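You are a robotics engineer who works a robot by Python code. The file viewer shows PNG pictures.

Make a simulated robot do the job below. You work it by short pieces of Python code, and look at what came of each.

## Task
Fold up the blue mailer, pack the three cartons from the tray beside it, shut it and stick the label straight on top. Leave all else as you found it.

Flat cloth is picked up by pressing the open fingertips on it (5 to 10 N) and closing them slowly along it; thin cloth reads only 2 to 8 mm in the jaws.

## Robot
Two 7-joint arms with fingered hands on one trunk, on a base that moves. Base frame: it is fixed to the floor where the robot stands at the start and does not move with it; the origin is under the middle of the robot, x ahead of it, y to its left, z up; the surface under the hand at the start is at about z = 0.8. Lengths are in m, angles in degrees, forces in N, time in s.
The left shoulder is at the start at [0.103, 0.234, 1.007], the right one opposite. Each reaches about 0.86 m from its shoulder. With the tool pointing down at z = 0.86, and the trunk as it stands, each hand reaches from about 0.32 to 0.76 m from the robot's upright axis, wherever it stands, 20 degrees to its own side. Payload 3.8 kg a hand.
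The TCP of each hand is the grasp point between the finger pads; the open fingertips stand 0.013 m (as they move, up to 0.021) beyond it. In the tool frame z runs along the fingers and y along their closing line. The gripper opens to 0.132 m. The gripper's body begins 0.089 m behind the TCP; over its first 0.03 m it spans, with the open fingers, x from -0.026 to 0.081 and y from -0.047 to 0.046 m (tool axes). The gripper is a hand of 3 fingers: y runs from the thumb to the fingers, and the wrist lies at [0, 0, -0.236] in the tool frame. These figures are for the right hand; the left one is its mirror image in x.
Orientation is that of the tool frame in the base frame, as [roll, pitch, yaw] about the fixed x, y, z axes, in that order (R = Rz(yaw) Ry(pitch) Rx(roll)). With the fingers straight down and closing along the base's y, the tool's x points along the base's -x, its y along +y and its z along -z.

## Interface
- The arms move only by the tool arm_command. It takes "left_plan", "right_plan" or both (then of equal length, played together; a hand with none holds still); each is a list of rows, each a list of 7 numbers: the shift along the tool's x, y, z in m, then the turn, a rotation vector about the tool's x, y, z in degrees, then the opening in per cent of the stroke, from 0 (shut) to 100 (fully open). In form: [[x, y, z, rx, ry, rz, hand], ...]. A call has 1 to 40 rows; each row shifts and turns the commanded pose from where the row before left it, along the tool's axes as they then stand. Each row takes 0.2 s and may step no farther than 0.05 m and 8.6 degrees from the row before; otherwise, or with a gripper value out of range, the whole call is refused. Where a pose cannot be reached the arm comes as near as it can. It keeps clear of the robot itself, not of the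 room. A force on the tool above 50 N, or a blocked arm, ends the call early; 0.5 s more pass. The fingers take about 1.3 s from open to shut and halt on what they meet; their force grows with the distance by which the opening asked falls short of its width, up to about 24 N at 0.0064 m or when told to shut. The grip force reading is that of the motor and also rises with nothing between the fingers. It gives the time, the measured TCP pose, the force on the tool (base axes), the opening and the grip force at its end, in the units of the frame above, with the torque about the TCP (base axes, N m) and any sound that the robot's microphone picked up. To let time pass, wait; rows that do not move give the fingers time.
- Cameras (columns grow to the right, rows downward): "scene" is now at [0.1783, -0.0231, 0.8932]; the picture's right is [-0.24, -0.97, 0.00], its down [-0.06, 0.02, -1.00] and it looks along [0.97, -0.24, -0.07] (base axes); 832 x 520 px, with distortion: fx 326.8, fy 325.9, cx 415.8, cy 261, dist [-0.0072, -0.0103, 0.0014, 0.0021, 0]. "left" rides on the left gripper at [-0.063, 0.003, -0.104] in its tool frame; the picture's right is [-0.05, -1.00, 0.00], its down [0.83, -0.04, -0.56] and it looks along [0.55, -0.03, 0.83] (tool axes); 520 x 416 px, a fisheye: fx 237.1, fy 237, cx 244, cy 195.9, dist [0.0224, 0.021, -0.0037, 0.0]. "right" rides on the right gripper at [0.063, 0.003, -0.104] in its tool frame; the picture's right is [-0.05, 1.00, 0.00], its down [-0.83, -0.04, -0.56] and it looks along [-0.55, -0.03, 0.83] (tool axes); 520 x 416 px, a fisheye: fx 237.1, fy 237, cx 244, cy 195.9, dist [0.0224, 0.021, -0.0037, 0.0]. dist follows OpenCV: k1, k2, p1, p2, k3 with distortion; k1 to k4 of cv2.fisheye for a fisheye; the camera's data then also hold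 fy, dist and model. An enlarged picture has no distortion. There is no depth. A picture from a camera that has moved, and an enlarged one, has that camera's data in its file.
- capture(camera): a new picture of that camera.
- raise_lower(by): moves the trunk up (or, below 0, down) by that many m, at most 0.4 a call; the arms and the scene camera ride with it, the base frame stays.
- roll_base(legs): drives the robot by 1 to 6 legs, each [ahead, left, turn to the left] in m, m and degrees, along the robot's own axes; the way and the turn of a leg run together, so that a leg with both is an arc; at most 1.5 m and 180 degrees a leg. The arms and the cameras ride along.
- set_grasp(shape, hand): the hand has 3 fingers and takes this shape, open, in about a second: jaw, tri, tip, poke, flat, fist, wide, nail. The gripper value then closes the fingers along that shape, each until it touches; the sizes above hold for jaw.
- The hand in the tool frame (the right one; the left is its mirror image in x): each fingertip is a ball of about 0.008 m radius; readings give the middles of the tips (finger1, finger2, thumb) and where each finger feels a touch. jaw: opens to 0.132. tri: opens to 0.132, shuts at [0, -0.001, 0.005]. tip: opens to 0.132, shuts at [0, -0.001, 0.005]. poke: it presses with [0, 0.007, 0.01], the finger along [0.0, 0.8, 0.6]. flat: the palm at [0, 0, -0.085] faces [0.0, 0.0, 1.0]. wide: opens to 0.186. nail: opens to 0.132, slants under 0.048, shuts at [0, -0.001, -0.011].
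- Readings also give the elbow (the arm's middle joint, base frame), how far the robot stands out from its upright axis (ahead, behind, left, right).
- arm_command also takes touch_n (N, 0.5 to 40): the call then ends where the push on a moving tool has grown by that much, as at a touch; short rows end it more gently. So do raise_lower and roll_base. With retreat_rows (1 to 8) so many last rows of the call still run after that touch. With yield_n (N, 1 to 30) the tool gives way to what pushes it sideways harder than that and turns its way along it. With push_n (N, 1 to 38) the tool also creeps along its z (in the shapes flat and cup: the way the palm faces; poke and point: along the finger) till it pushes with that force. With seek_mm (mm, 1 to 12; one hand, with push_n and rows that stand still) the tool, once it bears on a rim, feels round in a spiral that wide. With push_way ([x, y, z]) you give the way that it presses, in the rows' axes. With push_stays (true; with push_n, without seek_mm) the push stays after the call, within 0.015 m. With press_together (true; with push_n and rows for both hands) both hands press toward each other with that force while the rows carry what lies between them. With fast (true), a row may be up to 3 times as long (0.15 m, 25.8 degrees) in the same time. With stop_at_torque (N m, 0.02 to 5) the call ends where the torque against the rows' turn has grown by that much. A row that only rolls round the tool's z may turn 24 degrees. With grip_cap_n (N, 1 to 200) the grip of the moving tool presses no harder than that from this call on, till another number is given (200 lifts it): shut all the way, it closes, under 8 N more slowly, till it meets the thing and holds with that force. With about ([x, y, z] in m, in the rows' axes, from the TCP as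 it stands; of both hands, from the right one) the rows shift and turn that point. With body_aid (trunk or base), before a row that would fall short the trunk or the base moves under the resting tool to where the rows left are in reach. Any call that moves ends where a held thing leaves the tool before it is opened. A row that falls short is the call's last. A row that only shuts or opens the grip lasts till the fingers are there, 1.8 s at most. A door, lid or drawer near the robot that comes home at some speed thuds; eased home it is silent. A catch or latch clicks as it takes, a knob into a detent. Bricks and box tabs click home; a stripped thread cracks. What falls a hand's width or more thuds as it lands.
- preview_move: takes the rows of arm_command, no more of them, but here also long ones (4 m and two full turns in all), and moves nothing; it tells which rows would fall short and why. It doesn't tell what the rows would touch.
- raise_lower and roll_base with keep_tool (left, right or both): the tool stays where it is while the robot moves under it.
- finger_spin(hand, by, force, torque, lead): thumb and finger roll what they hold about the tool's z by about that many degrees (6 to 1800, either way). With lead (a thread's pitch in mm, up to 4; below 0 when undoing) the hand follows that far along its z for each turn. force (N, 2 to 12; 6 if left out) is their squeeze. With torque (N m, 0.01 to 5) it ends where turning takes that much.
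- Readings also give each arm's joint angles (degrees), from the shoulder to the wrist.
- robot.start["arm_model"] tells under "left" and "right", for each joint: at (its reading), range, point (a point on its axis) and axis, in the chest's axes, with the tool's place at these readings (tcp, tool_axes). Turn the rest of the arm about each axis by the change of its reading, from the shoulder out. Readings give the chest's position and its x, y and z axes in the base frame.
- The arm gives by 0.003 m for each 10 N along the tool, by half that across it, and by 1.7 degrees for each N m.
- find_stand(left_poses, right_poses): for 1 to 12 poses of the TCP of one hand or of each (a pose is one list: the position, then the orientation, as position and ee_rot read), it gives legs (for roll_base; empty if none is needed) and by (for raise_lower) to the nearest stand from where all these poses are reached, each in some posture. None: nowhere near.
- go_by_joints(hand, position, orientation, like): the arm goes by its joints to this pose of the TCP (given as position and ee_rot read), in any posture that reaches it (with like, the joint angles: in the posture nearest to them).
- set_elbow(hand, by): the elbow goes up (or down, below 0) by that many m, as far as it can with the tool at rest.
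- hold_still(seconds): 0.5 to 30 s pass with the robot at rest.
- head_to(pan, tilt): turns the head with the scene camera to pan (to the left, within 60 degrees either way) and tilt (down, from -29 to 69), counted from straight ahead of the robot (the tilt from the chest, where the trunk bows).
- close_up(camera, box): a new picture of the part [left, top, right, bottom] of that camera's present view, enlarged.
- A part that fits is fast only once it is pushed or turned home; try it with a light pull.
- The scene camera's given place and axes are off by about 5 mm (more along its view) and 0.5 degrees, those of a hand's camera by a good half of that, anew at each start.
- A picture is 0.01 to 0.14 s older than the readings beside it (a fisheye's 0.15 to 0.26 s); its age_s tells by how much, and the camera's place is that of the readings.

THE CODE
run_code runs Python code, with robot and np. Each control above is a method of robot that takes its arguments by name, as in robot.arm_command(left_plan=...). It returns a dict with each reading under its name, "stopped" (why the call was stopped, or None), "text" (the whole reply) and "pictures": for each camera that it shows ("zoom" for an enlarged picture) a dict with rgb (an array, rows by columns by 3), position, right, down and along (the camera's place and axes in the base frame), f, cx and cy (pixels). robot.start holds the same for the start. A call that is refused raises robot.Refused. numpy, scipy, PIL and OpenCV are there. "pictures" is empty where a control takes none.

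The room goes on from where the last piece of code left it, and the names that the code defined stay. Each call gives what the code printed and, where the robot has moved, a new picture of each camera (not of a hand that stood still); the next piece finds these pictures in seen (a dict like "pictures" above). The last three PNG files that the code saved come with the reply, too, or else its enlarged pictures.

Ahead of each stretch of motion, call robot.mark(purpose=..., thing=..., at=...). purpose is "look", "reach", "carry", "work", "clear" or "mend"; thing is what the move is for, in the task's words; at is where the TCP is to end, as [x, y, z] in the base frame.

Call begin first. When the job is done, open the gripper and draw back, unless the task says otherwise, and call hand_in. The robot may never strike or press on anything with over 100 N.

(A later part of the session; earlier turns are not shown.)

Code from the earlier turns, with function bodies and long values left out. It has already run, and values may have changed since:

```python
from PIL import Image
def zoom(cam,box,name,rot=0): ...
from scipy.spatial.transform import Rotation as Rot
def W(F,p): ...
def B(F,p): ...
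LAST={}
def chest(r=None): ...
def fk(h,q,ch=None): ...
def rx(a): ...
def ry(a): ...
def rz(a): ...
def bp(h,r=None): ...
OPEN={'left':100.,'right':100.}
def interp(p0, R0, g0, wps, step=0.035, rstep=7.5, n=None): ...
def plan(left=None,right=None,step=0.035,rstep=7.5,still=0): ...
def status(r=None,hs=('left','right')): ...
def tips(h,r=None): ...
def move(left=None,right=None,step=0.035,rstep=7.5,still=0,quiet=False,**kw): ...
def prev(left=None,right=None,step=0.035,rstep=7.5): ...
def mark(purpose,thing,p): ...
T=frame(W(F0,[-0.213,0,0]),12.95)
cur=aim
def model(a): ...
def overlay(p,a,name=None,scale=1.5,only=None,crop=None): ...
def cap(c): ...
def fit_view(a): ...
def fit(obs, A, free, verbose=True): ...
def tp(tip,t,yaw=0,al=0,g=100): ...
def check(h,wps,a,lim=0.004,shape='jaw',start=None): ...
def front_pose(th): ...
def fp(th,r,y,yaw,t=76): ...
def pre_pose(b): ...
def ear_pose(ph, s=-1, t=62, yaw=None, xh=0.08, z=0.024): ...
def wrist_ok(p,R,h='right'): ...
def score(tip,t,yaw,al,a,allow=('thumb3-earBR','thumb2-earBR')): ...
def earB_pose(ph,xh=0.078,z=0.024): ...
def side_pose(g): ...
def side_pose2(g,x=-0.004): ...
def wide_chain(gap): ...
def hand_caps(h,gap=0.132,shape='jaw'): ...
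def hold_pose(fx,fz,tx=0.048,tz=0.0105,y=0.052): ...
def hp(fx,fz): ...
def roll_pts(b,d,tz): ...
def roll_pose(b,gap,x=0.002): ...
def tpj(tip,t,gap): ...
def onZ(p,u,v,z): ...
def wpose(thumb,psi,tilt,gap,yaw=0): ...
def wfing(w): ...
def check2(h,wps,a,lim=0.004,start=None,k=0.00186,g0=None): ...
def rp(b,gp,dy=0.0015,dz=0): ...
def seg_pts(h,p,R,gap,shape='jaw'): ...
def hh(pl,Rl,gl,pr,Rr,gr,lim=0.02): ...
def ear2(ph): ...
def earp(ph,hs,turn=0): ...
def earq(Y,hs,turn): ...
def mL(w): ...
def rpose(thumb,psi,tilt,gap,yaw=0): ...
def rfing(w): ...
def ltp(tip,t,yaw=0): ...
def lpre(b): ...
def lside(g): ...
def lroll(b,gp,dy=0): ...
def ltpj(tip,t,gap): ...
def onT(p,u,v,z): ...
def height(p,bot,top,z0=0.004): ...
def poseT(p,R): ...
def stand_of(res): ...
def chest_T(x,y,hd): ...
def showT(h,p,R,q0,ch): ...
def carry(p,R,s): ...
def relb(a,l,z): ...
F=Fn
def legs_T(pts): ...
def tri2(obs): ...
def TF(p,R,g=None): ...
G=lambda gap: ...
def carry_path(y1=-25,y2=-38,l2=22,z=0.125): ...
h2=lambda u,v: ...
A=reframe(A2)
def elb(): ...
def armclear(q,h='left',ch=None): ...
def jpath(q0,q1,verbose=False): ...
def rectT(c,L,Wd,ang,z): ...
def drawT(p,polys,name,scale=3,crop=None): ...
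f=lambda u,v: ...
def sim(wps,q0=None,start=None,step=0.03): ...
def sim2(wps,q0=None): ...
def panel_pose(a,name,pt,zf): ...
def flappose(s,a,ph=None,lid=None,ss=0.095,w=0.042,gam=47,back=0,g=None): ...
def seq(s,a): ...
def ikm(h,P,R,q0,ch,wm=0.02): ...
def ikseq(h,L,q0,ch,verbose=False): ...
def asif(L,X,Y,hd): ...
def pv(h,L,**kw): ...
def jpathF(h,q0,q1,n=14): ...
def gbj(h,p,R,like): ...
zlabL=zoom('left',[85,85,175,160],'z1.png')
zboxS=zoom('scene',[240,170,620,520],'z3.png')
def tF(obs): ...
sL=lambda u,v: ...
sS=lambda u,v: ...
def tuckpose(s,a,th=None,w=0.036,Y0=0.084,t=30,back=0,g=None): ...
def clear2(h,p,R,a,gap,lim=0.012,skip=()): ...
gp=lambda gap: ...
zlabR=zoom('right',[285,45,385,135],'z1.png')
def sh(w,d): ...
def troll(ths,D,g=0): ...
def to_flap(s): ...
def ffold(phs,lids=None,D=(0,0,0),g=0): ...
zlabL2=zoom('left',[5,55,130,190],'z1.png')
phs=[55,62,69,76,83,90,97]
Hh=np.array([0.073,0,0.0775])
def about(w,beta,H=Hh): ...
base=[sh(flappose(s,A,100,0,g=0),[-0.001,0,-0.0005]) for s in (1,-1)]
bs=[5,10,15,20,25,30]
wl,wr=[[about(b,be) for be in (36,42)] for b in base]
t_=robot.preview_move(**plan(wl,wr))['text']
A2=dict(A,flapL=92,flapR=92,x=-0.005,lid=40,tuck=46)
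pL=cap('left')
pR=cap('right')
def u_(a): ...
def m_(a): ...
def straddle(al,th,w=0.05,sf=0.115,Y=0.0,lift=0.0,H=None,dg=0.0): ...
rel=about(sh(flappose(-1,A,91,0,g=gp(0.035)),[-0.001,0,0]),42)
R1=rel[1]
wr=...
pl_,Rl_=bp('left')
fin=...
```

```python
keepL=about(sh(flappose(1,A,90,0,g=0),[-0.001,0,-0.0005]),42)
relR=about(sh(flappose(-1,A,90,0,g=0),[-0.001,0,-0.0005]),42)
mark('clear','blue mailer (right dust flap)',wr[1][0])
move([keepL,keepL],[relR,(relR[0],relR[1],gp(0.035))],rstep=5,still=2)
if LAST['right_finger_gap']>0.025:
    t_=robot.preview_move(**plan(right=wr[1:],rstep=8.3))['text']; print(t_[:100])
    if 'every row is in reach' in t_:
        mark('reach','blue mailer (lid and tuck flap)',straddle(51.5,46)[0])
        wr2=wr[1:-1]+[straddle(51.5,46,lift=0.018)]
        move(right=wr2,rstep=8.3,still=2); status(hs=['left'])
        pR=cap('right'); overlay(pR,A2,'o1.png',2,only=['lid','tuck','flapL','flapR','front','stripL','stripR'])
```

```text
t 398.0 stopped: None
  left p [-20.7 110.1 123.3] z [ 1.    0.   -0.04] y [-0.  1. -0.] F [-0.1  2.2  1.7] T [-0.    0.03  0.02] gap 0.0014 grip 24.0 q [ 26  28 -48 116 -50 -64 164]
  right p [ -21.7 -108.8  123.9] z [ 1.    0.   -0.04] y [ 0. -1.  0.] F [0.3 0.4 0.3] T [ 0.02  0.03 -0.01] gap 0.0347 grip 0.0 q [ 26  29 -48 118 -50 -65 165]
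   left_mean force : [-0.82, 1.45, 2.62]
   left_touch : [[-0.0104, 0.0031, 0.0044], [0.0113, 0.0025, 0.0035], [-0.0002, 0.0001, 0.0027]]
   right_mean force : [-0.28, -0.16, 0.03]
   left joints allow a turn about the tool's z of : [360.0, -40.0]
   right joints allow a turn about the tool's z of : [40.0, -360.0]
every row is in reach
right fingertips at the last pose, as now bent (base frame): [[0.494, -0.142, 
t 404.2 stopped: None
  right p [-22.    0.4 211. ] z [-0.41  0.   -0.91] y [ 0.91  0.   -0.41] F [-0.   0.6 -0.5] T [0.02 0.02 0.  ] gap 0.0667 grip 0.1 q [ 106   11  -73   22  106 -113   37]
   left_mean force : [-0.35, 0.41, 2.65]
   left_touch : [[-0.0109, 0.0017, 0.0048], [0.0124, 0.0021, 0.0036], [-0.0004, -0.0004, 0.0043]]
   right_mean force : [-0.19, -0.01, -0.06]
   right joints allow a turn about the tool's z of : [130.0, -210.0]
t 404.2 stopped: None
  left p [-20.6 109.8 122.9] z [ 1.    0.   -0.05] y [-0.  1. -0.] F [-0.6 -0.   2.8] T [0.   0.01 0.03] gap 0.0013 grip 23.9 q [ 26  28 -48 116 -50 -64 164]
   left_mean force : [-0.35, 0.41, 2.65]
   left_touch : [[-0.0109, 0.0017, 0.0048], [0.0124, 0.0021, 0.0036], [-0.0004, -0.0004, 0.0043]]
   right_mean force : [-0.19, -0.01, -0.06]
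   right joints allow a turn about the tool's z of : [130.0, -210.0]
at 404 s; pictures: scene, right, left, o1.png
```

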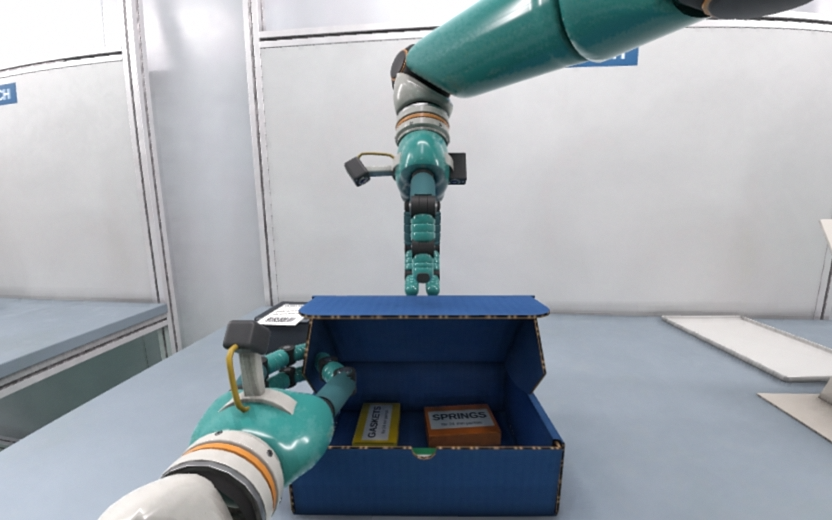

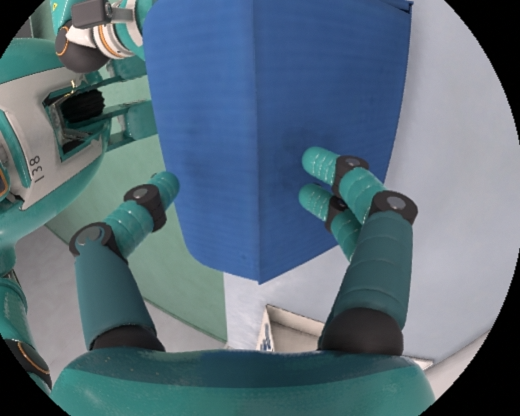

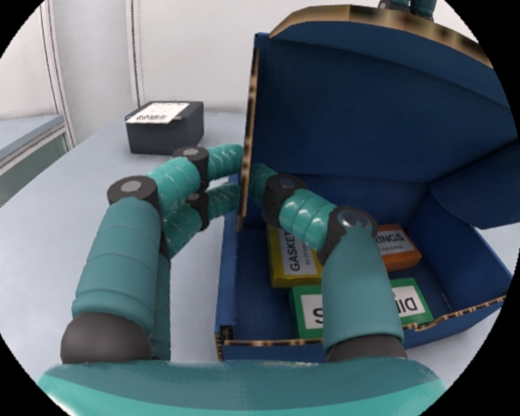

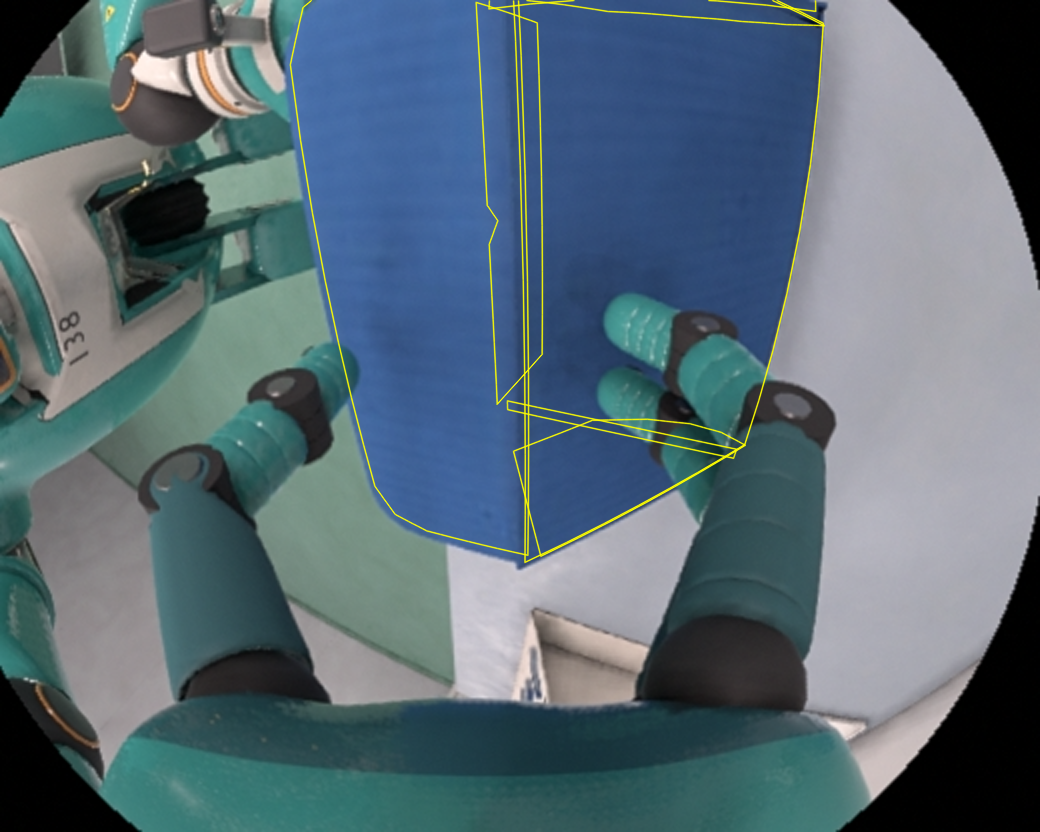

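```python
zs=zoom('scene',[240,170,620,520],'z3.png'); overlay(zs,dict(A2,x=-0.002),'z3.png',1.5,only=['lid','tuck','flapR','front','stripR'])
print(zs['position']-zboxS['position'],zs['along']-zboxS['along'])
```

```text
[-1.0e-04 -2.0e-04  1.2e-03] [0.e+00 1.e-04 2.e-04]
at 404 s; pictures: z3.png
```

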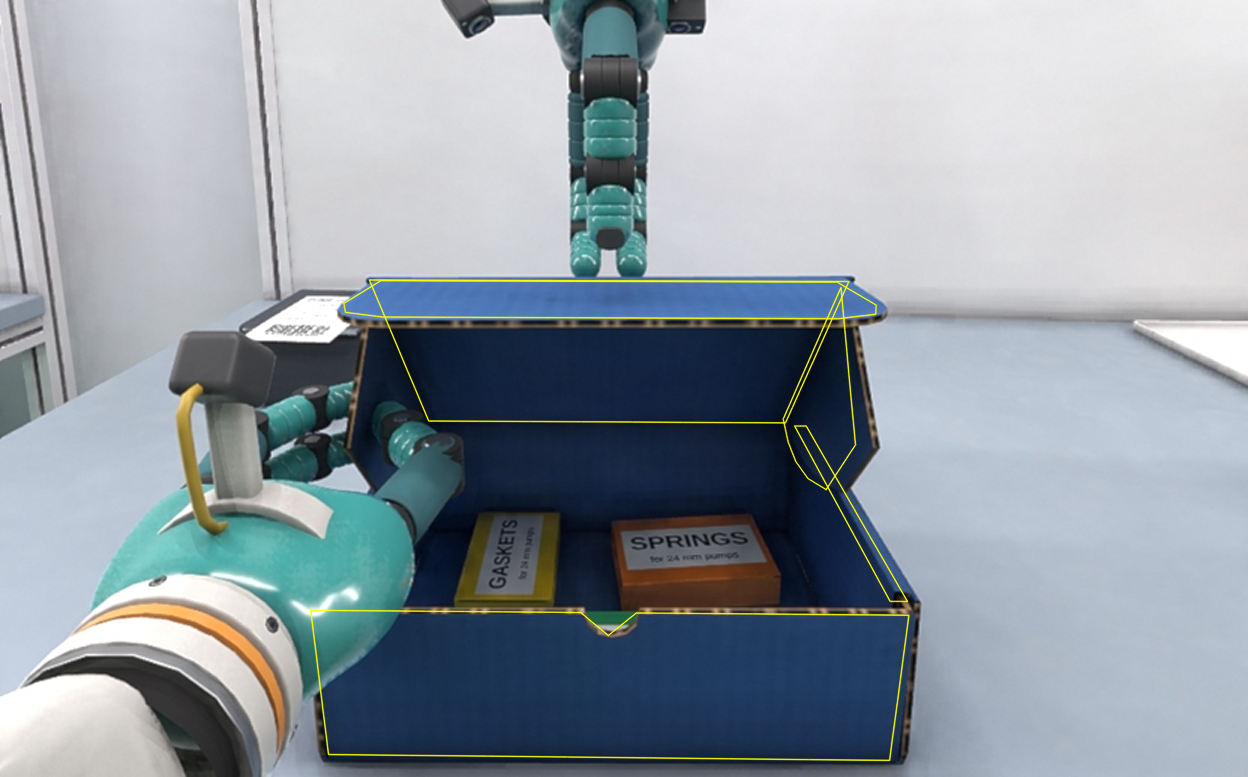

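```python
z1=zoom('scene',[490,340,590,450],'z1.png')
z2=zoom('left',[400,170,520,320],'z2.png')
```

```text
at 404 s; pictures: z1.png, z2.png
```

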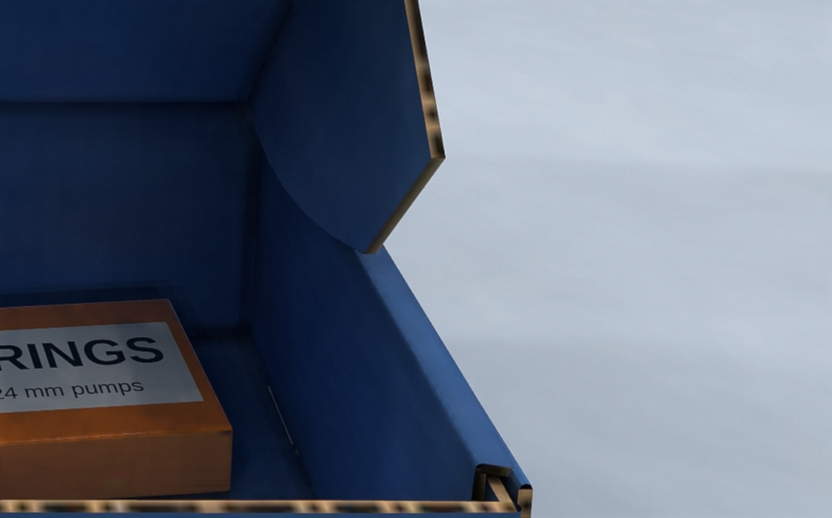

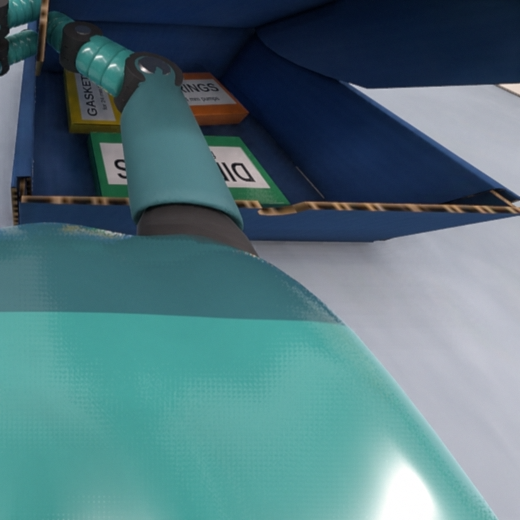

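```python
Hh=np.array([0.075,0,0.0775]); A2.update(x=-0.003,tuck=48,flapR=86,flapL=88)
w=straddle(51.5,48,lift=-0.003)
move(right=[w],step=0.005,touch_n=2.0); status(hs=['left'])
```

```text
t 406.1 stopped: stopped in row 5 (right hand): the force on the tool changed by as much as was asked; the commanded pose now lies on the row's line, as far along as the tool got
  right p [-27.3  -1.3 193. ] z [-0.39  0.   -0.92] y [ 0.92  0.   -0.39] F [0.4 0.4 0.4] T [-0.02 -0.07  0.01] gap 0.0677 grip 0.0 q [ 103   15  -72   34  106 -109   43]
   left_touch : [[-0.0111, 0.0018, 0.0043], [0.0119, 0.003, 0.0042], [-0.0003, 0.0002, 0.0044]]
   right_touch : [None, [-0.0142, 0.0416, 0.0127], None]
   right joints allow a turn about the tool's z of : [130.0, -210.0]
   stopped in row 5 (right hand) : the force on the tool changed by as much as was asked; the commanded pose now lies on the row's line, as far along as the tool got
t 406.1 stopped: stopped in row 5 (right hand): the force on the tool changed by as much as was asked; the commanded pose now lies on the row's line, as far along as the tool got
  left p [-21.1 109.  122.8] z [ 1.    0.01 -0.04] y [-0.01  1.   -0.  ] F [-0.4  0.2  1.7] T [-0.   -0.01 -0.01] gap 0.0013 grip 23.7 q [ 26  28 -48 116 -50 -64 164]
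   left_touch : [[-0.0111, 0.0018, 0.0043], [0.0119, 0.003, 0.0042], [-0.0003, 0.0002, 0.0044]]
   right_touch : [None, [-0.0142, 0.0416, 0.0127], None]
   right joints allow a turn about the tool's z of : [130.0, -210.0]
   stopped in row 5 (right hand) : the force on the tool changed by as much as was asked; the commanded pose now lies on the row's line, as far along as the tool got
at 406 s; pictures: scene, right
```

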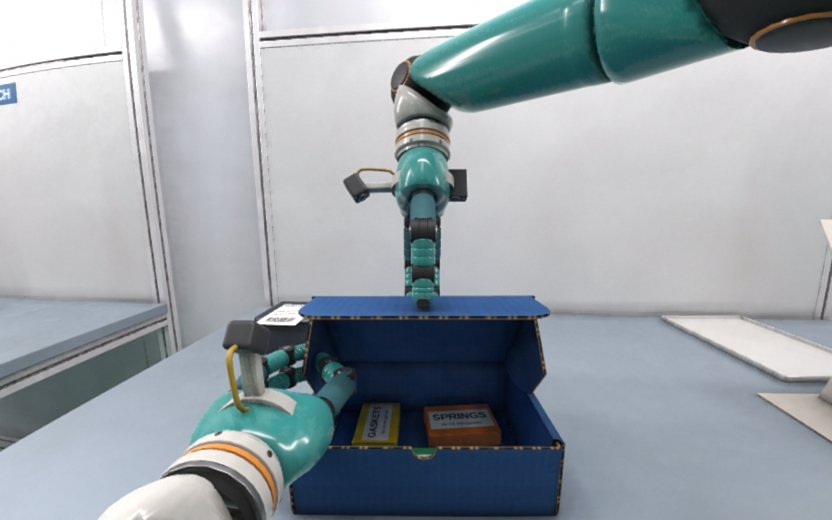

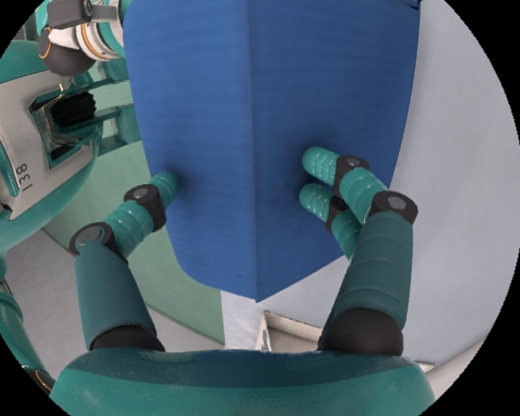

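```python
LB={}
for n,obs in dict(FL=[(zlabL,155,256),(zlabL2,176,276),(zlabR,289,199)],FR=[(zlabL,306,195),(zlabL2,317,212),(zlabR,311,290)],NR=[(zlabL,421,338),(zlabL2,412,368),(zlabR,90,296)],NL=[(zlabL2,267,446),(zlabR,82,207)]).items():
    X,e=tri2(obs); LB[n]=X; print(n,X,e,np.round(B(F,W(T,X)),4))
print('len',np.linalg.norm(LB['FL']-LB['NL']),np.linalg.norm(LB['FR']-LB['NR']),'wid',np.linalg.norm(LB['FL']-LB['FR']),np.linalg.norm(LB['NL']-LB['NR']))
d=(LB['FL']+LB['FR']-LB['NL']-LB['NR']); print('heading',np.degrees(np.arctan2(d[1],d[0])),'slope',np.degrees(np.arctan2(d[2],np.hypot(*d[:2]))))
for n,obs in dict(bar_R_front=[(zlabL2,413,322),(zlabR,137,309)],top_FR=[(zlabL2,335,168),(zlabR,370,317)],top_NR=[(zlabL2,421,303),(zlabR,158,322)],bot_NR=[(zlabL2,489,367),(zlabR,127,426)],top_FL=[(zlabL2,123,263),(zlabR,328,178)]).items():
    print(n,*tri2(obs))
```

```text
FL [0.4599 0.3404 0.0789] 0.0032 [0.3293 0.2863 0.0789]
FR [0.459  0.2645 0.0791] 0.0033 [0.322  0.2108 0.0791]
NR [0.3457 0.2641 0.0786] 0.0026 [0.2091 0.22   0.0786]
NL [0.3456 0.3394 0.0783] 0.002 [0.2153 0.295  0.0783]
len 0.1143059491015231 0.11330180934124576 wid 0.07590559926645725 0.07530066400769649
heading 0.35243005125833016 slope 0.2769054239038901
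bar_R_front [0.3683 0.2514 0.0794] 0.002
top_FR [0.4838 0.244  0.0772] 0.002
top_NR [0.3786 0.2434 0.0774] 0.0018
bot_NR [0.3783 0.244  0.0057] 0.0021
top_FL [0.4844 0.3607 0.0763] 0.0021
at 406 s; pictures: none, as the robot has not moved
```

```python
RLab=np.stack([[0,1.,0],[0,0,1.],[1.,0,0]],1); print(np.linalg.det(RLab))
def labR(tilt): return ry(tilt)@RLab
p,R=cur('left')
wl=[(p-0.052*R[:,2],R,gp(0.04)),(np.array([-0.078,0.185,0.13]),rx(25)@R,gp(0.04)),TF([0.13,0.30,0.125],labR(12),gp(0.035))]
pr_,Rr_=bp('right')
for i,(p_,R_,g) in enumerate(interp(p,R,gp(0.035),wl,0.012,5)):
    c=clear2('left',p_,R_,A2,g/100*0.132,0.008); d=hh(p_,R_,g/100*0.132,pr_,Rr_,0.068)
    if c or d: print(i,np.round(p_,3),c,d)
t_=pv('left',wl+[TF([0.352,0.302,0.078],labR(10))]); print(t_)
if 'every row is in reach' in t_:
    mark('clear','blue mailer (left dust flap)',wl[-1][0])
    move(left=[(p+[0,0.002,0],R,gp(0.035))],still=2,quiet=True)
    if LAST['left_finger_gap']>0.025:
        move(left=wl,rstep=8.3,still=2); status(hs=['right'])
        zs=zoom('scene',[240,170,620,520],'z3.png'); overlay(zs,A2,'z3.png',1.5,only=['lid','tuck','flapR','flapL','front','stripR','stripL'])
```

```text
1.0
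every row is in reach
t 411.0 stopped: None
  left p [ -3.9 274.  125.5] z [ 0.97 -0.08 -0.21] y [ 0.21 -0.02  0.98] F [0.6 0.1 0.6] T [ 0.01 -0.   -0.03] gap 0.0352 grip 0.1 q [ 33  69 -52 123 -27 -52  97]
   left_mean force : [0.08, -0.04, -0.37]
   right_mean force : [0.93, 0.42, 1.28]
   right_touch : [None, [-0.0114, 0.0419, 0.0138], None]
   left joints allow a turn about the tool's z of : [320.0, -200.0]
t 411.0 stopped: None
  right p [-26.7  -0.  192.3] z [-0.39  0.   -0.92] y [ 0.92  0.   -0.39] F [ 1.1 -0.8  1.9] T [ 0.01 -0.07  0.  ] gap 0.0678 grip 0.0 q [ 103   15  -72   33  106 -109   43]
   left_mean force : [0.08, -0.04, -0.37]
   right_mean force : [0.93, 0.42, 1.28]
   right_touch : [None, [-0.0114, 0.0419, 0.0138], None]
   left joints allow a turn about the tool's z of : [320.0, -200.0]
at 411 s; pictures: scene, left, z3.png
```

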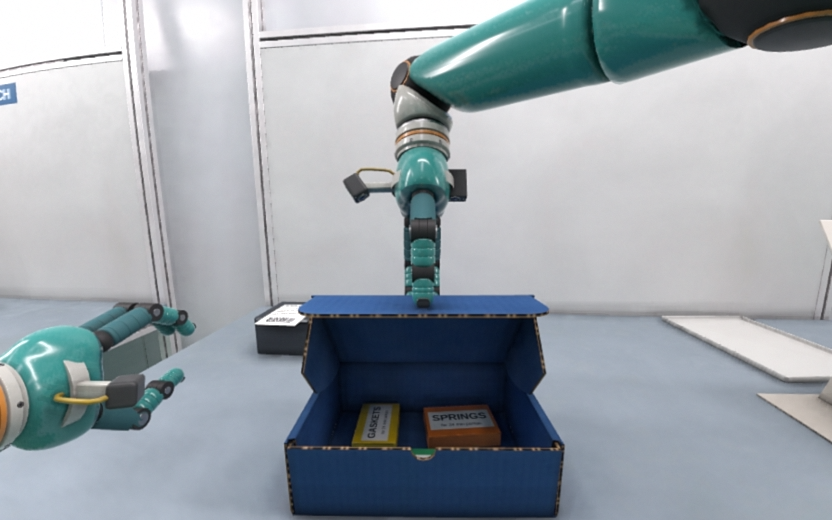

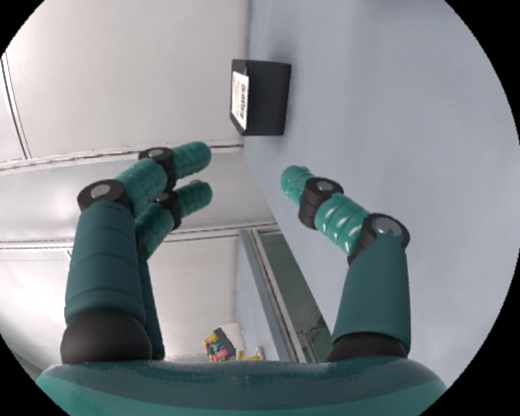

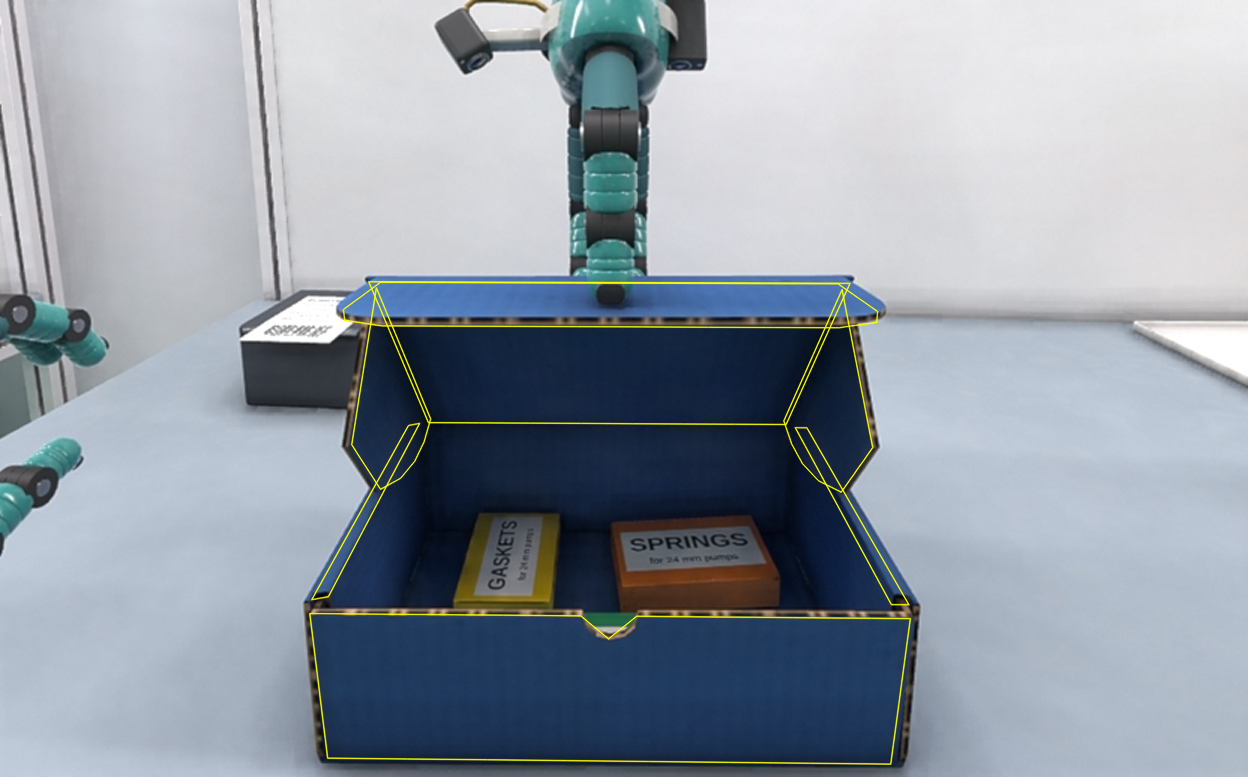

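```python
fin=[straddle(51-3.0*t,48+57*t,w=0.05-0.003*t) for t in np.linspace(0,1,6)[1:]]
g0=OPEN['right']; g1=fin[-1][2]
fin=[(p,R,g0+(g1-g0)*(i+1)/5) for i,(p,R,g) in enumerate(fin)]
print([round(w[2]*0.00132,4) for w in fin])
mark('work','blue mailer (tuck flap and lid)',straddle(22,104,0.042)[0])
move(right=fin,rstep=8.5,still=3)
A2.update(lid=43.5,tuck=104)
pR=cap('right'); overlay(pR,A2,'o1.png',2,only=['lid','tuck','front','stripL','stripR'])
zs=zoom('scene',[240,170,620,520],'z3.png'); overlay(zs,A2,'z3.png',1.5,only=['lid','tuck','front','stripR','stripL'])
```

```text
[np.float64(0.0638), np.float64(0.0599), np.float64(0.056), np.float64(0.0521), np.float64(0.0482)]
t 413.1 stopped: None
  right p [-2.940e+01 -1.000e-01  1.672e+02] z [ 0.23 -0.   -0.97] y [0.97 0.   0.23] F [-2.1 -0.3  3.3] T [0.  0.1 0. ] gap 0.0483 grip 0.0 q [100  35 -78  91  81 -83  78]
   left_mean force : [0.09, -0.34, -0.08]
   right_mean force : [-1.55, -0.95, 3.56]
   right_touch : [None, None, [-0.0008, -0.0299, 0.0113]]
   right joints allow a turn about the tool's z of : [90.0, -250.0]
at 413 s; pictures: scene, right, o1.png, z3.png
```

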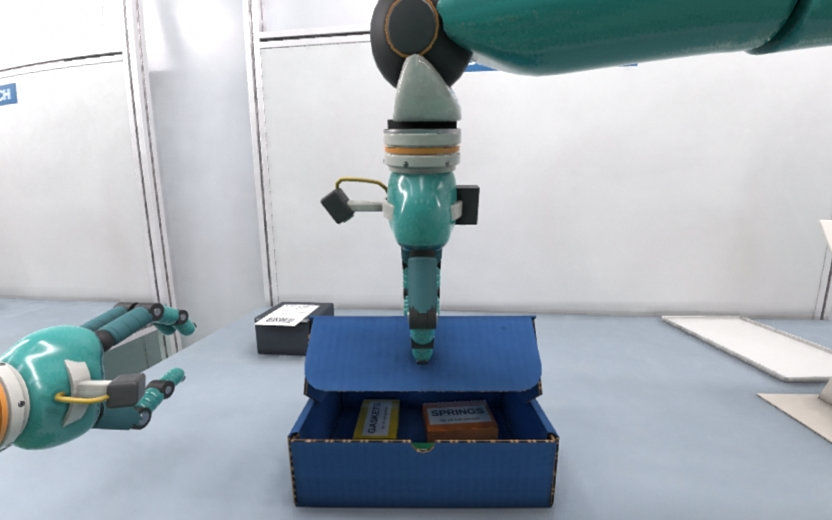

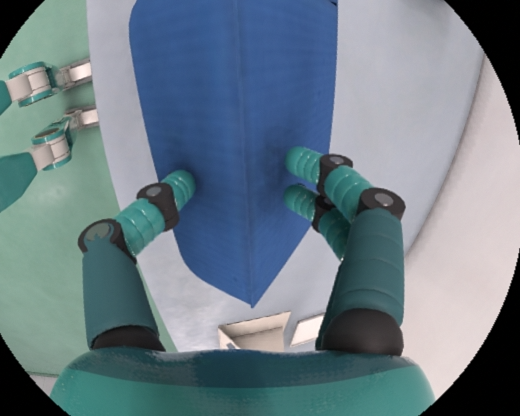

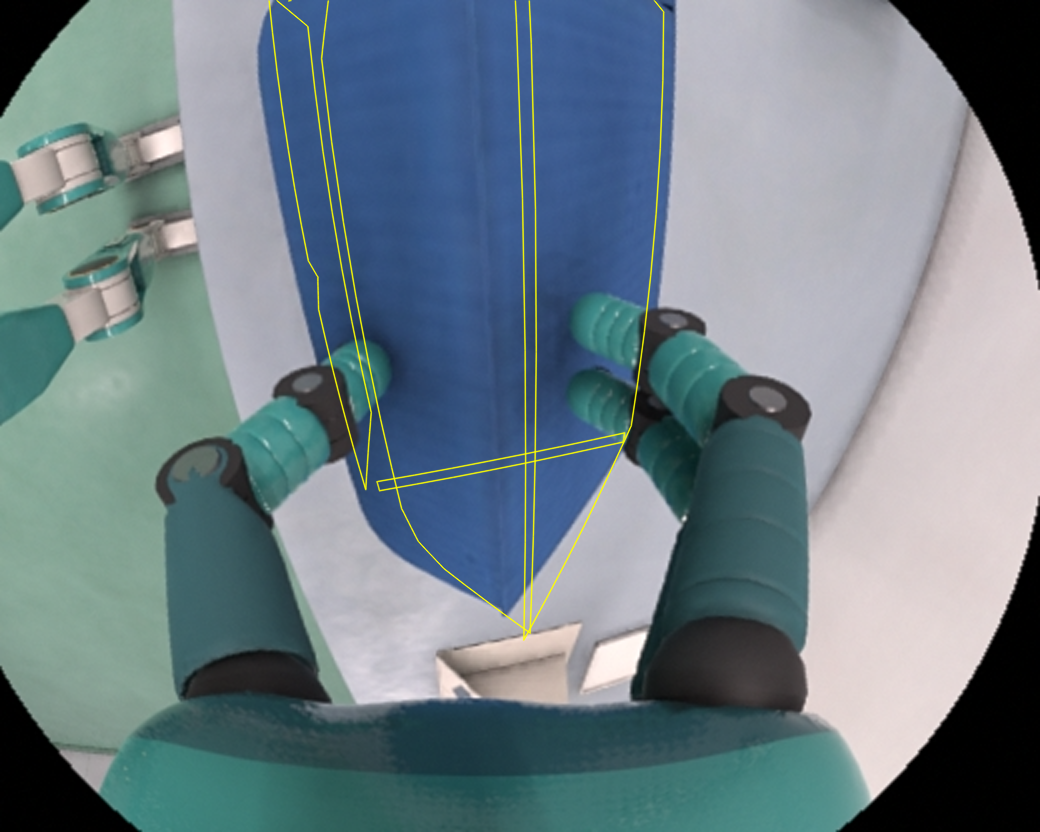

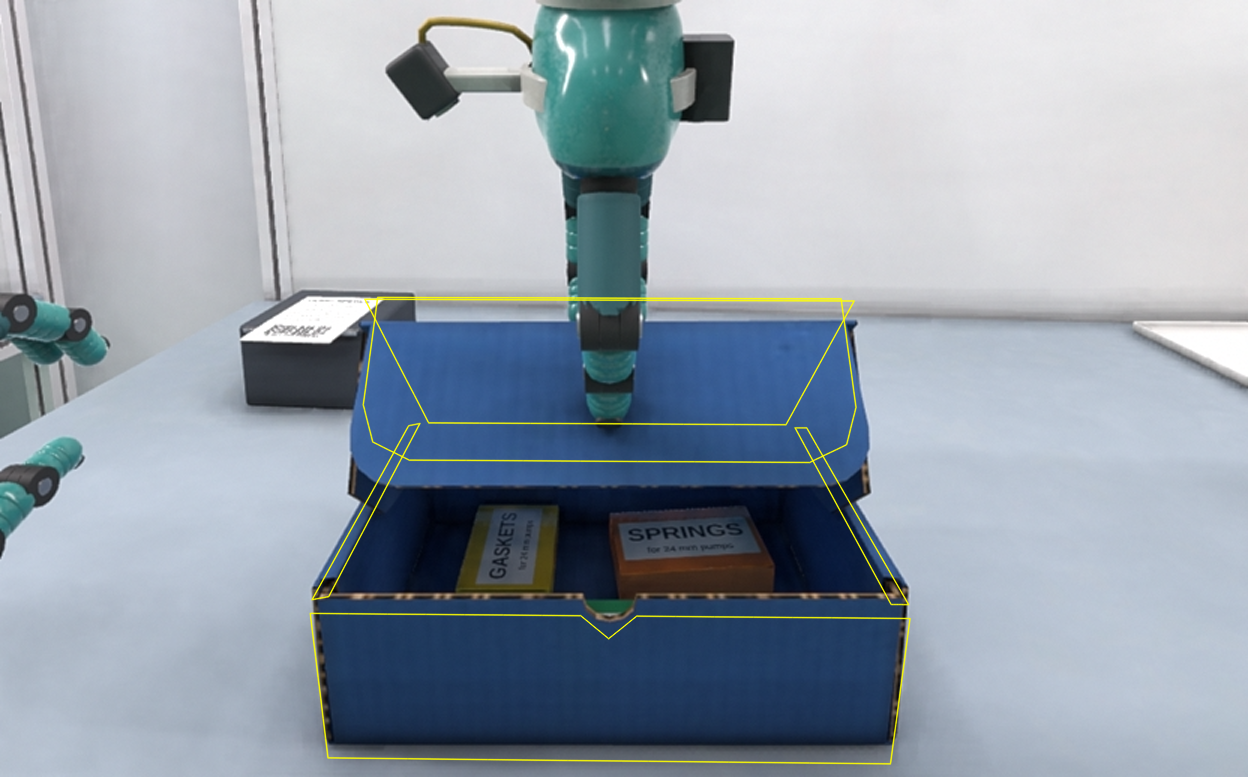

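```python
S=lambda u,v,p=None,k=1.5:((p or zs),(u+0.5)/k-0.5,(v+0.5)/k-0.5)
def ob(pic,n,pt): return (pic[0],n,pt,pic[1],pic[2])
# calibrate on the picture with x=0 first
o0=[ob(S(307,603,zboxS),'front',(-0.153,0.1215,0.)),ob(S(917,605,zboxS),'front',(-0.153,-0.1215,0.)),ob(S(319,752,zboxS),'front',(-0.0755,0.1215,0.)),ob(S(906,757,zboxS),'front',(-0.0755,-0.1215,0.))]
a0=fit(o0,dict(A,x=0),['x','y','z'])
o=[ob(S(313,594),'front',(-0.153,0.1215,0.)),ob(S(907,597),'front',(-0.153,-0.1215,0.)),ob(S(326,742),'front',(-0.0755,0.1215,0.)),ob(S(898,744),'front',(-0.0755,-0.1215,0.))]
a1=fit(o,A2,['x','y','z','yaw'])
o2=[ob(S(362,322),'lid',(0.3005,0.1095,0.)),ob(S(857,321),'lid',(0.3005,-0.1095,0.)),ob(S(398,486),'tuck',(0.369,0.082,0.)),ob(S(822,487),'tuck',(0.369,-0.082,0.)),ob(S(505,614,pR,2),'lid',(0.3005,-0.1095,0.)),ob(S(372,522,pR,2),'tuck',(0.369,-0.084,0.))]
a2=fit(o2,a1,['lid','tuck'])
print(np.round(tips('right'),4))
overlay(pR,a2,'o1.png',2,only=['lid','tuck','front']); overlay(zs,a2,'z3.png',1.5,only=['lid','tuck','front','stripR','stripL'])
Mo=model(a2); print(Mo['lid'][[0,1]],Mo['tuck'][3],Mo['front'][1])
```

```text
{'x': 0.0015, 'y': -0.0011, 'z': -0.0001} [-1 -1  2  0  2  0 -3  1]
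{'x': 0.0087, 'y': -0.0005, 'z': -0.0004, 'yaw': 0.347} [-1  0  2  0  1  0 -3  0]
{'lid': 50.7737, 'tuck': 83.1656} [ 2  1 -1  2  1  0  0  0  9  2 -4 -4]
[[ 0.003   0.0117  0.1693]
 [ 0.0025 -0.0123  0.1697]
 [-0.0608  0.0004  0.155 ]]
[[ 0.08635363 -0.1090317   0.07493741]
 [-0.02654813 -0.10971547  0.17216768]] [-0.07564786 -0.08301235  0.12564247] [-0.07091331 -0.11898433  0.07498847]
at 413 s; pictures: o1.png, z3.png
```

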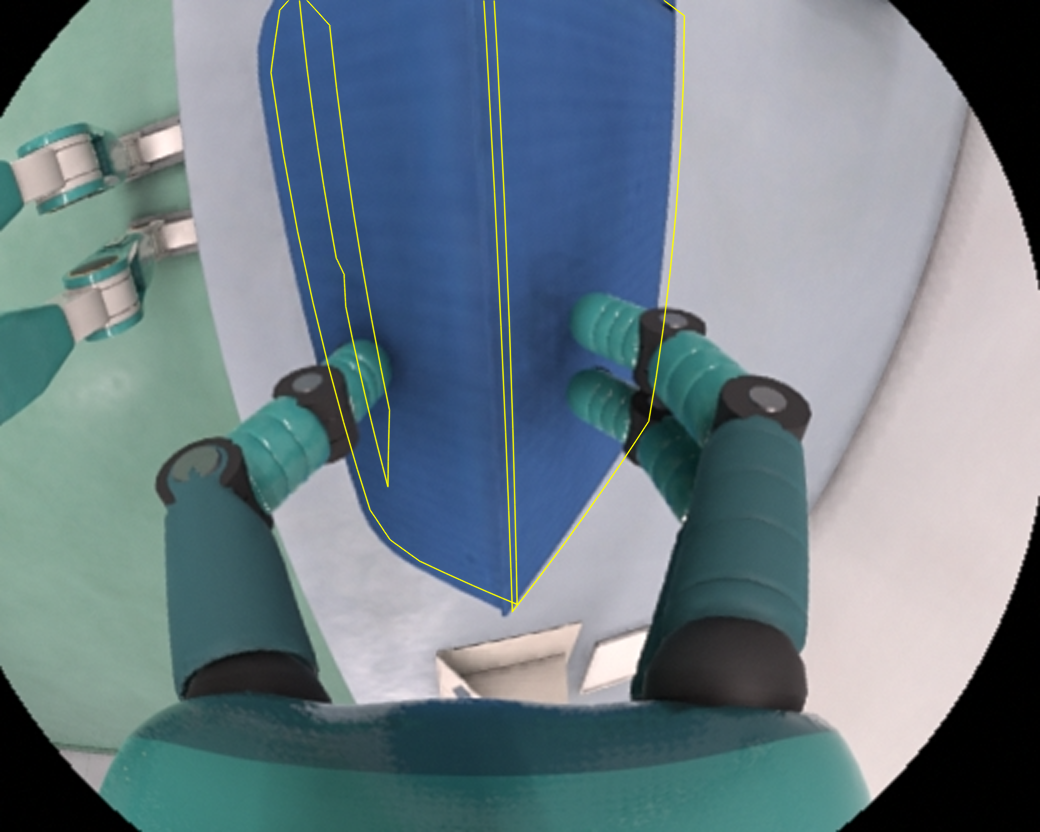

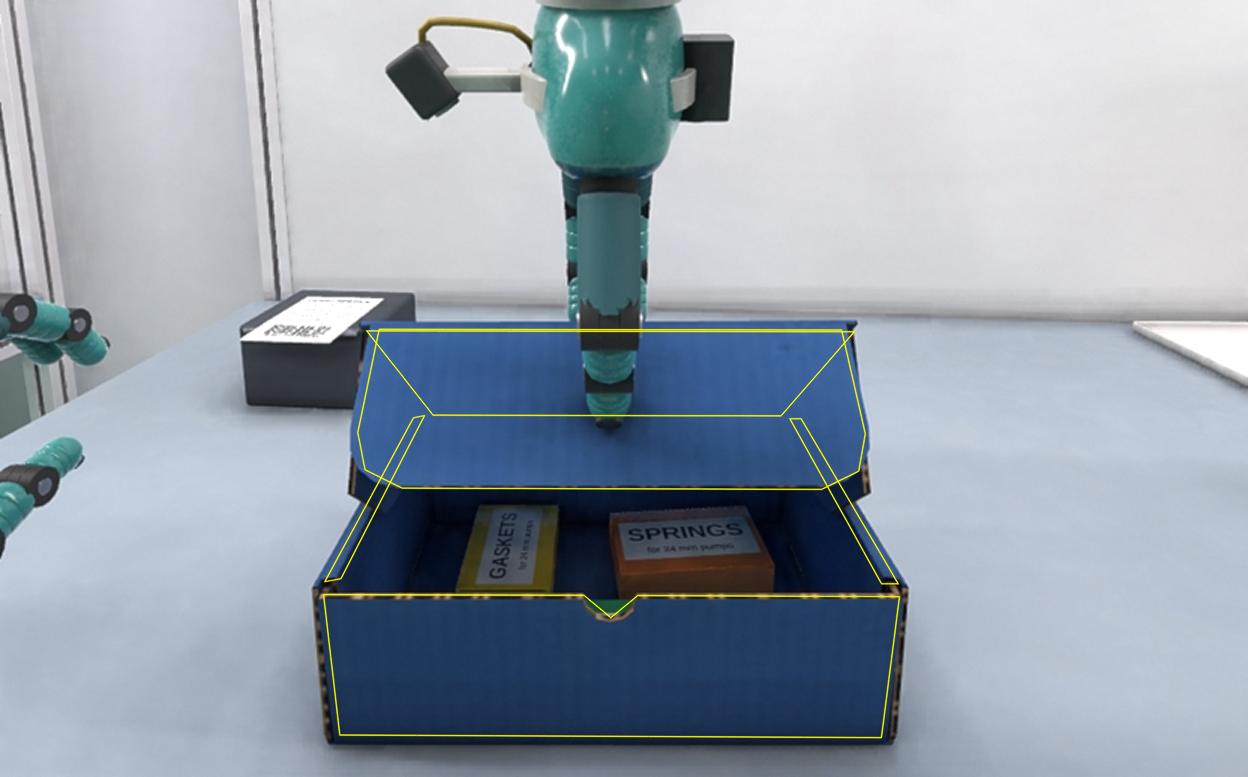

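```python
A2=dict(a2,x=0.0075,y=0.,z=0.,yaw=0.3,lid=50.0,back=89.3,flapL=88,flapR=88)
Rs=np.stack([[0,0.682,-0.731],[1.,0,0],[0,-0.731,-0.682]],1); Rs=Rot.from_matrix(Rs).as_matrix()
for n,a_,b_,rad in hand_caps('left',0.002,'jaw')[6:9]: print(n,np.round(a_,3),np.round(b_,3),rad)
stop=np.array([0.142,-0.018,0.030])
wl=[(np.array([0.10,0.21,0.15]),Rot.from_rotvec(0.6*Rot.from_matrix(Rs@cur('left')[1].T).as_rotvec()).as_matrix()@cur('left')[1],gp(0.012)),(np.array([0.155,0.09,0.10]),Rs,gp(0.004)),(stop+[0.006,0.02,0.018],Rs,gp(0.004)),(stop,Rs,gp(0.004))]
pr_,Rr_=bp('right')
for i,(p_,R_,g) in enumerate(interp(*cur('left'),OPEN['left'],wl,0.012,5)):
    c=clear2('left',p_,R_,A2,g/100*0.132,0.012); d=hh(p_,R_,g/100*0.132,pr_,Rr_,0.048)
    if c or d: print(i,np.round(p_,3),c,d)
prev(left=wl,rstep=8.3)
q=np.array(LAST['left_joint angles'])
for p_,R_,g in interp(*cur('left'),OPEN['left'],wl,0.05,15):
    q,ep,er=ikm('left',W(F,p_),F['R']@R_,q,chest()); pts=fk('left',q)[2]; print(np.round(q).astype(int),'elbow',np.round(B(F,pts[3]),2),'wrist',np.round(B(F,pts[5]),2))
```

```text
thumb1 [-0.    -0.03  -0.088] [-0.    -0.037 -0.031] 0.009
thumb2 [-0.    -0.037 -0.031] [-0.    -0.017 -0.015] 0.0085
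thumb3 [-0.    -0.017 -0.015] [-0.    -0.01   0.004] 0.008
33 [ 0.144 -0.011  0.036] {'thumb1-back': 11, 'thumb2-back': 12} {}
34 [ 0.142 -0.018  0.03 ] {'fing3-table': 10, 'thumb1-back': 9, 'thumb2-back': 10} {}
16 rows; left hand would fall short: row 11, 12, 13, 14, 15 (row 11: the arm is stretched; short by 0.008 m and 2.0 degrees; the last pose is in reach with the trunk moved by -0.2 m; with body_aid the robot looks for a place from which the rows are in reach)
left fingertips at the last pose, as now bent (base frame): [[0.67, -0.129, 0.835], [0.664, -0.114, 0.818], [0.616, -0.137, 0.827]]
[ 44  73 -56 120  -3 -44  92] elbow [-0.37  0.52  0.3 ] wrist [-0.19  0.3   0.22]
[ 59  75 -63 113  25 -34  82] elbow [-0.34  0.52  0.34] wrist [-0.14  0.31  0.26]
[ 70  72 -68 101  65 -29  54] elbow [-0.31  0.5   0.36] wrist [-0.08  0.32  0.29]
[ 72  64 -62  84  97 -41  26] elbow [-0.28  0.47  0.35] wrist [-0.02  0.33  0.32]
[ 74  52 -59  65 108 -54  15] elbow [-0.24  0.41  0.33] wrist [0.04 0.31 0.31]
[ 81  34 -56  32 115 -69   1] elbow [-0.2   0.32  0.32] wrist [0.1  0.29 0.29]
[ 86  22 -58  11 122 -74  -4] elbow [-0.19  0.25  0.32] wrist [0.11 0.26 0.27]
[ 86  20 -63  11 126 -70  -4] elbow [-0.19  0.23  0.32] wrist [0.1  0.23 0.25]
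[ 85  17 -67  11 130 -67  -3] elbow [-0.19  0.22  0.31] wrist [0.1  0.2  0.23]
[ 85  14 -71  11 133 -63  -3] elbow [-0.2  0.2  0.3] wrist [0.09 0.17 0.22]
[ 84  12 -74  11 136 -60  -3] elbow [-0.2   0.19  0.29] wrist [0.08 0.15 0.2 ]
at 413 s; pictures: scene
```

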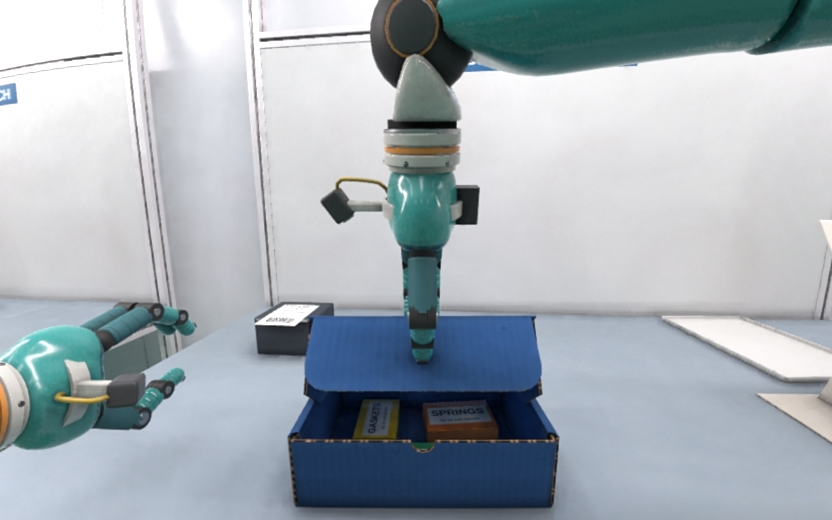

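```python
sh_=B(F,fk('left',np.array(LAST['left_joint angles']))[2][1]); print('shoulder',sh_)
best=[]
for dn in (43,55,65):
  for pit in (10,15,20,25,30):
    for tw in (-30,0,30):
      R=ry(-pit)@rx(dn-43)@Rs@rz(tw)
      for Zc in (0.055,0.068):
        for Yc in (0.01,0.03):
            pip=R@np.array([0,-0.0375,-0.031]); p=np.array([0.0865+0.012,Yc,Zc])-pip
            wrist=p-0.236*R[:,2]; reach=np.linalg.norm(wrist-sh_)
            if reach>0.612: continue
            c=clear2('left',p,R,A2,0.002,0.03); c2={k:v for k,v in c.items() if k not in('thumb1-back','thumb2-back','thumb3-back','thumb2-lid','thumb1-lid')}
            d=hh(p,R,0.002,pr_,Rr_,0.048,0.04)
            m=min(list(c2.values())+[30]); best.append((min(m,c.get('thumb1-lid',30)+6),dn,pit,tw,Zc,Yc,round(reach,3),np.round(p,3),c.get('thumb1-back'),c.get('thumb1-lid'),sorted(c2.items(),key=lambda kv:kv[1])[:2],list(d.items())[:1]))
for b in sorted(best,key=lambda b:-b[0])[:14]: print(b)
```

```text
shoulder [-0.51707763  0.24278646  0.37335423]
(8, 55, 20, 30, 0.068, 0.03, np.float64(0.609), array([ 0.134, -0.003,  0.065]), 2, 2, [('palm-lid', 22), ('thumb3-lid', 26)], [('cam2|fing3', 24)])
(8, 55, 25, 0, 0.068, 0.01, np.float64(0.606), array([ 0.143, -0.008,  0.061]), 1, 2, [('palm-lid', 17), ('body-lid', 25)], [])
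(8, 55, 25, 0, 0.068, 0.03, np.float64(0.602), array([0.143, 0.012, 0.061]), 1, 2, [('palm-lid', 17), ('body-lid', 25)], [])
(8, 65, 20, -30, 0.068, 0.03, np.float64(0.609), array([0.141, 0.034, 0.045]), 2, 2, [('box-lid', 16), ('box-flapL', 17)], [])
(8, 65, 20, 30, 0.068, 0.03, np.float64(0.608), array([ 0.136, -0.   ,  0.06 ]), 2, 2, [('cam2-lid', 23), ('palm-lid', 24)], [('cam2|fing3', 27)])
(7, 43, 25, 30, 0.068, 0.01, np.float64(0.607), array([ 0.131, -0.025,  0.075]), 1, 1, [('palm-lid', 13), ('cam2-lid', 18)], [('cam2|fing3', 17)])
(7, 43, 25, 30, 0.068, 0.03, np.float64(0.605), array([ 0.131, -0.005,  0.075]), 1, 1, [('palm-lid', 13), ('cam2-lid', 18)], [('cam2|fing3', 23)])
(7, 43, 30, 0, 0.068, 0.01, np.float64(0.607), array([ 0.142, -0.013,  0.068]), 1, 1, [('palm-lid', 8), ('body-lid', 16)], [])
(7, 43, 30, 0, 0.068, 0.03, np.float64(0.605), array([0.142, 0.007, 0.068]), 1, 1, [('palm-lid', 8), ('palm-flapL', 14)], [])
(7, 55, 25, -30, 0.068, 0.01, np.float64(0.606), array([0.143, 0.008, 0.049]), 1, 1, [('box-back', 8), ('box-lid', 8)], [])
(7, 55, 25, -30, 0.068, 0.03, np.float64(0.603), array([0.143, 0.028, 0.049]), 1, 1, [('box-lid', 8), ('box-back', 9)], [])
(7, 55, 25, 30, 0.068, 0.01, np.float64(0.598), array([ 0.134, -0.023,  0.068]), 1, 1, [('palm-lid', 17), ('cam2-lid', 17)], [('cam2|fing3', 18)])
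(7, 55, 25, 30, 0.068, 0.03, np.float64(0.594), array([ 0.134, -0.003,  0.068]), 1, 1, [('palm-lid', 17), ('cam2-lid', 17)], [('cam2|fing3', 17)])
(7, 55, 30, 0, 0.068, 0.03, np.float64(0.589), array([0.144, 0.012, 0.065]), 0, 1, [('palm-lid', 12), ('body-lid', 20)], [])
at 413 s; pictures: none, as the robot has not moved
```

```python
Rb=ry(-26)@rx(48-43)@Rs
stop=np.array([0.0865+0.015,0.022,0.063])-Rb@np.array([0,-0.0375,-0.031])
Rc=cur('left')[1]; part=lambda t: Rot.from_rotvec(t*Rot.from_matrix(Rb@Rc.T).as_rotvec()).as_matrix()@Rc
wl=[(np.array([0.095,0.21,0.15]),part(0.6),gp(0.012)),(stop+[0.008,0.085,0.06],Rb,gp(0.002)),(stop+[0.006,0.02,0.018],Rb,gp(0.002)),(stop,Rb,gp(0.002))]
ok=True
for i,(p_,R_,g) in enumerate(interp(*cur('left'),OPEN['left'],wl,0.012,5)):
    c=clear2('left',p_,R_,A2,g/100*0.132,0.010); d=hh(p_,R_,g/100*0.132,pr_,Rr_,0.048)
    if c or d: print(i,np.round(p_,3),c,d); ok=ok and min(list(c.values())+list(d.values()))>=2
t_=robot.preview_move(**plan(left=wl,rstep=8.3))['text']; print(t_[:300])
if ok and 'every row is in reach' in t_:
    mark('reach','blue mailer (back wall, to steady it)',stop)
    move(left=wl,rstep=8.3,still=2); status(hs=['right'])
    pL=cap('left'); overlay(pL,A2,'o1.png',2,only=['lid','back','floor','stripL','stripR'])
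```

```text
30 [0.147 0.008 0.065] {'thumb1-back': 7, 'thumb1-lid': 7, 'thumb2-back': 10} {}
31 [0.145 0.001 0.059] {'thumb1-back': 3, 'thumb1-lid': 3, 'thumb2-back': 8} {}
every row is in reach
left fingertips at the last pose, as now bent (base frame): [[0.662, -0.111, 0.874], [0.663, -0.093, 0.859], [0.617, -0.116, 0.845]]
t 416.8 stopped: None
  left p [145.5   1.9  59.4] z [ 0.32 -0.67 -0.67] y [ 0.9  -0.    0.43] F [5.7 0.5 2.3] T [ 0.09  0.28 -0.22] gap 0.0001 grip 23.7 q [ 82  26 -76  40 126 -40  -4]
   left_mean force : [4.98, 2.2, 2.58]
   left_touch : [None, None, [-0.0008, -0.0458, -0.0525]]
   right_mean force : [-2.47, -1.67, 2.4]
   right_touch : [None, None, [0.0002, -0.0306, 0.0103]]
   left joints allow a turn about the tool's z of : [170.0, -190.0]
t 416.8 stopped: None
  right p [-28.1  -0.3 166.4] z [ 0.23 -0.   -0.97] y [0.97 0.   0.23] F [-3.8 -0.1  2. ] T [-0.02  0.14  0.06] gap 0.05 grip 0.1 q [100  35 -78  91  82 -83  78]
   left_mean force : [4.98, 2.2, 2.58]
   left_touch : [None, None, [-0.0008, -0.0458, -0.0525]]
   right_mean force : [-2.47, -1.67, 2.4]
   right_touch : [None, None, [0.0002, -0.0306, 0.0103]]
   left joints allow a turn about the tool's z of : [170.0, -190.0]
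at 417 s; pictures: scene, left, o1.png
```

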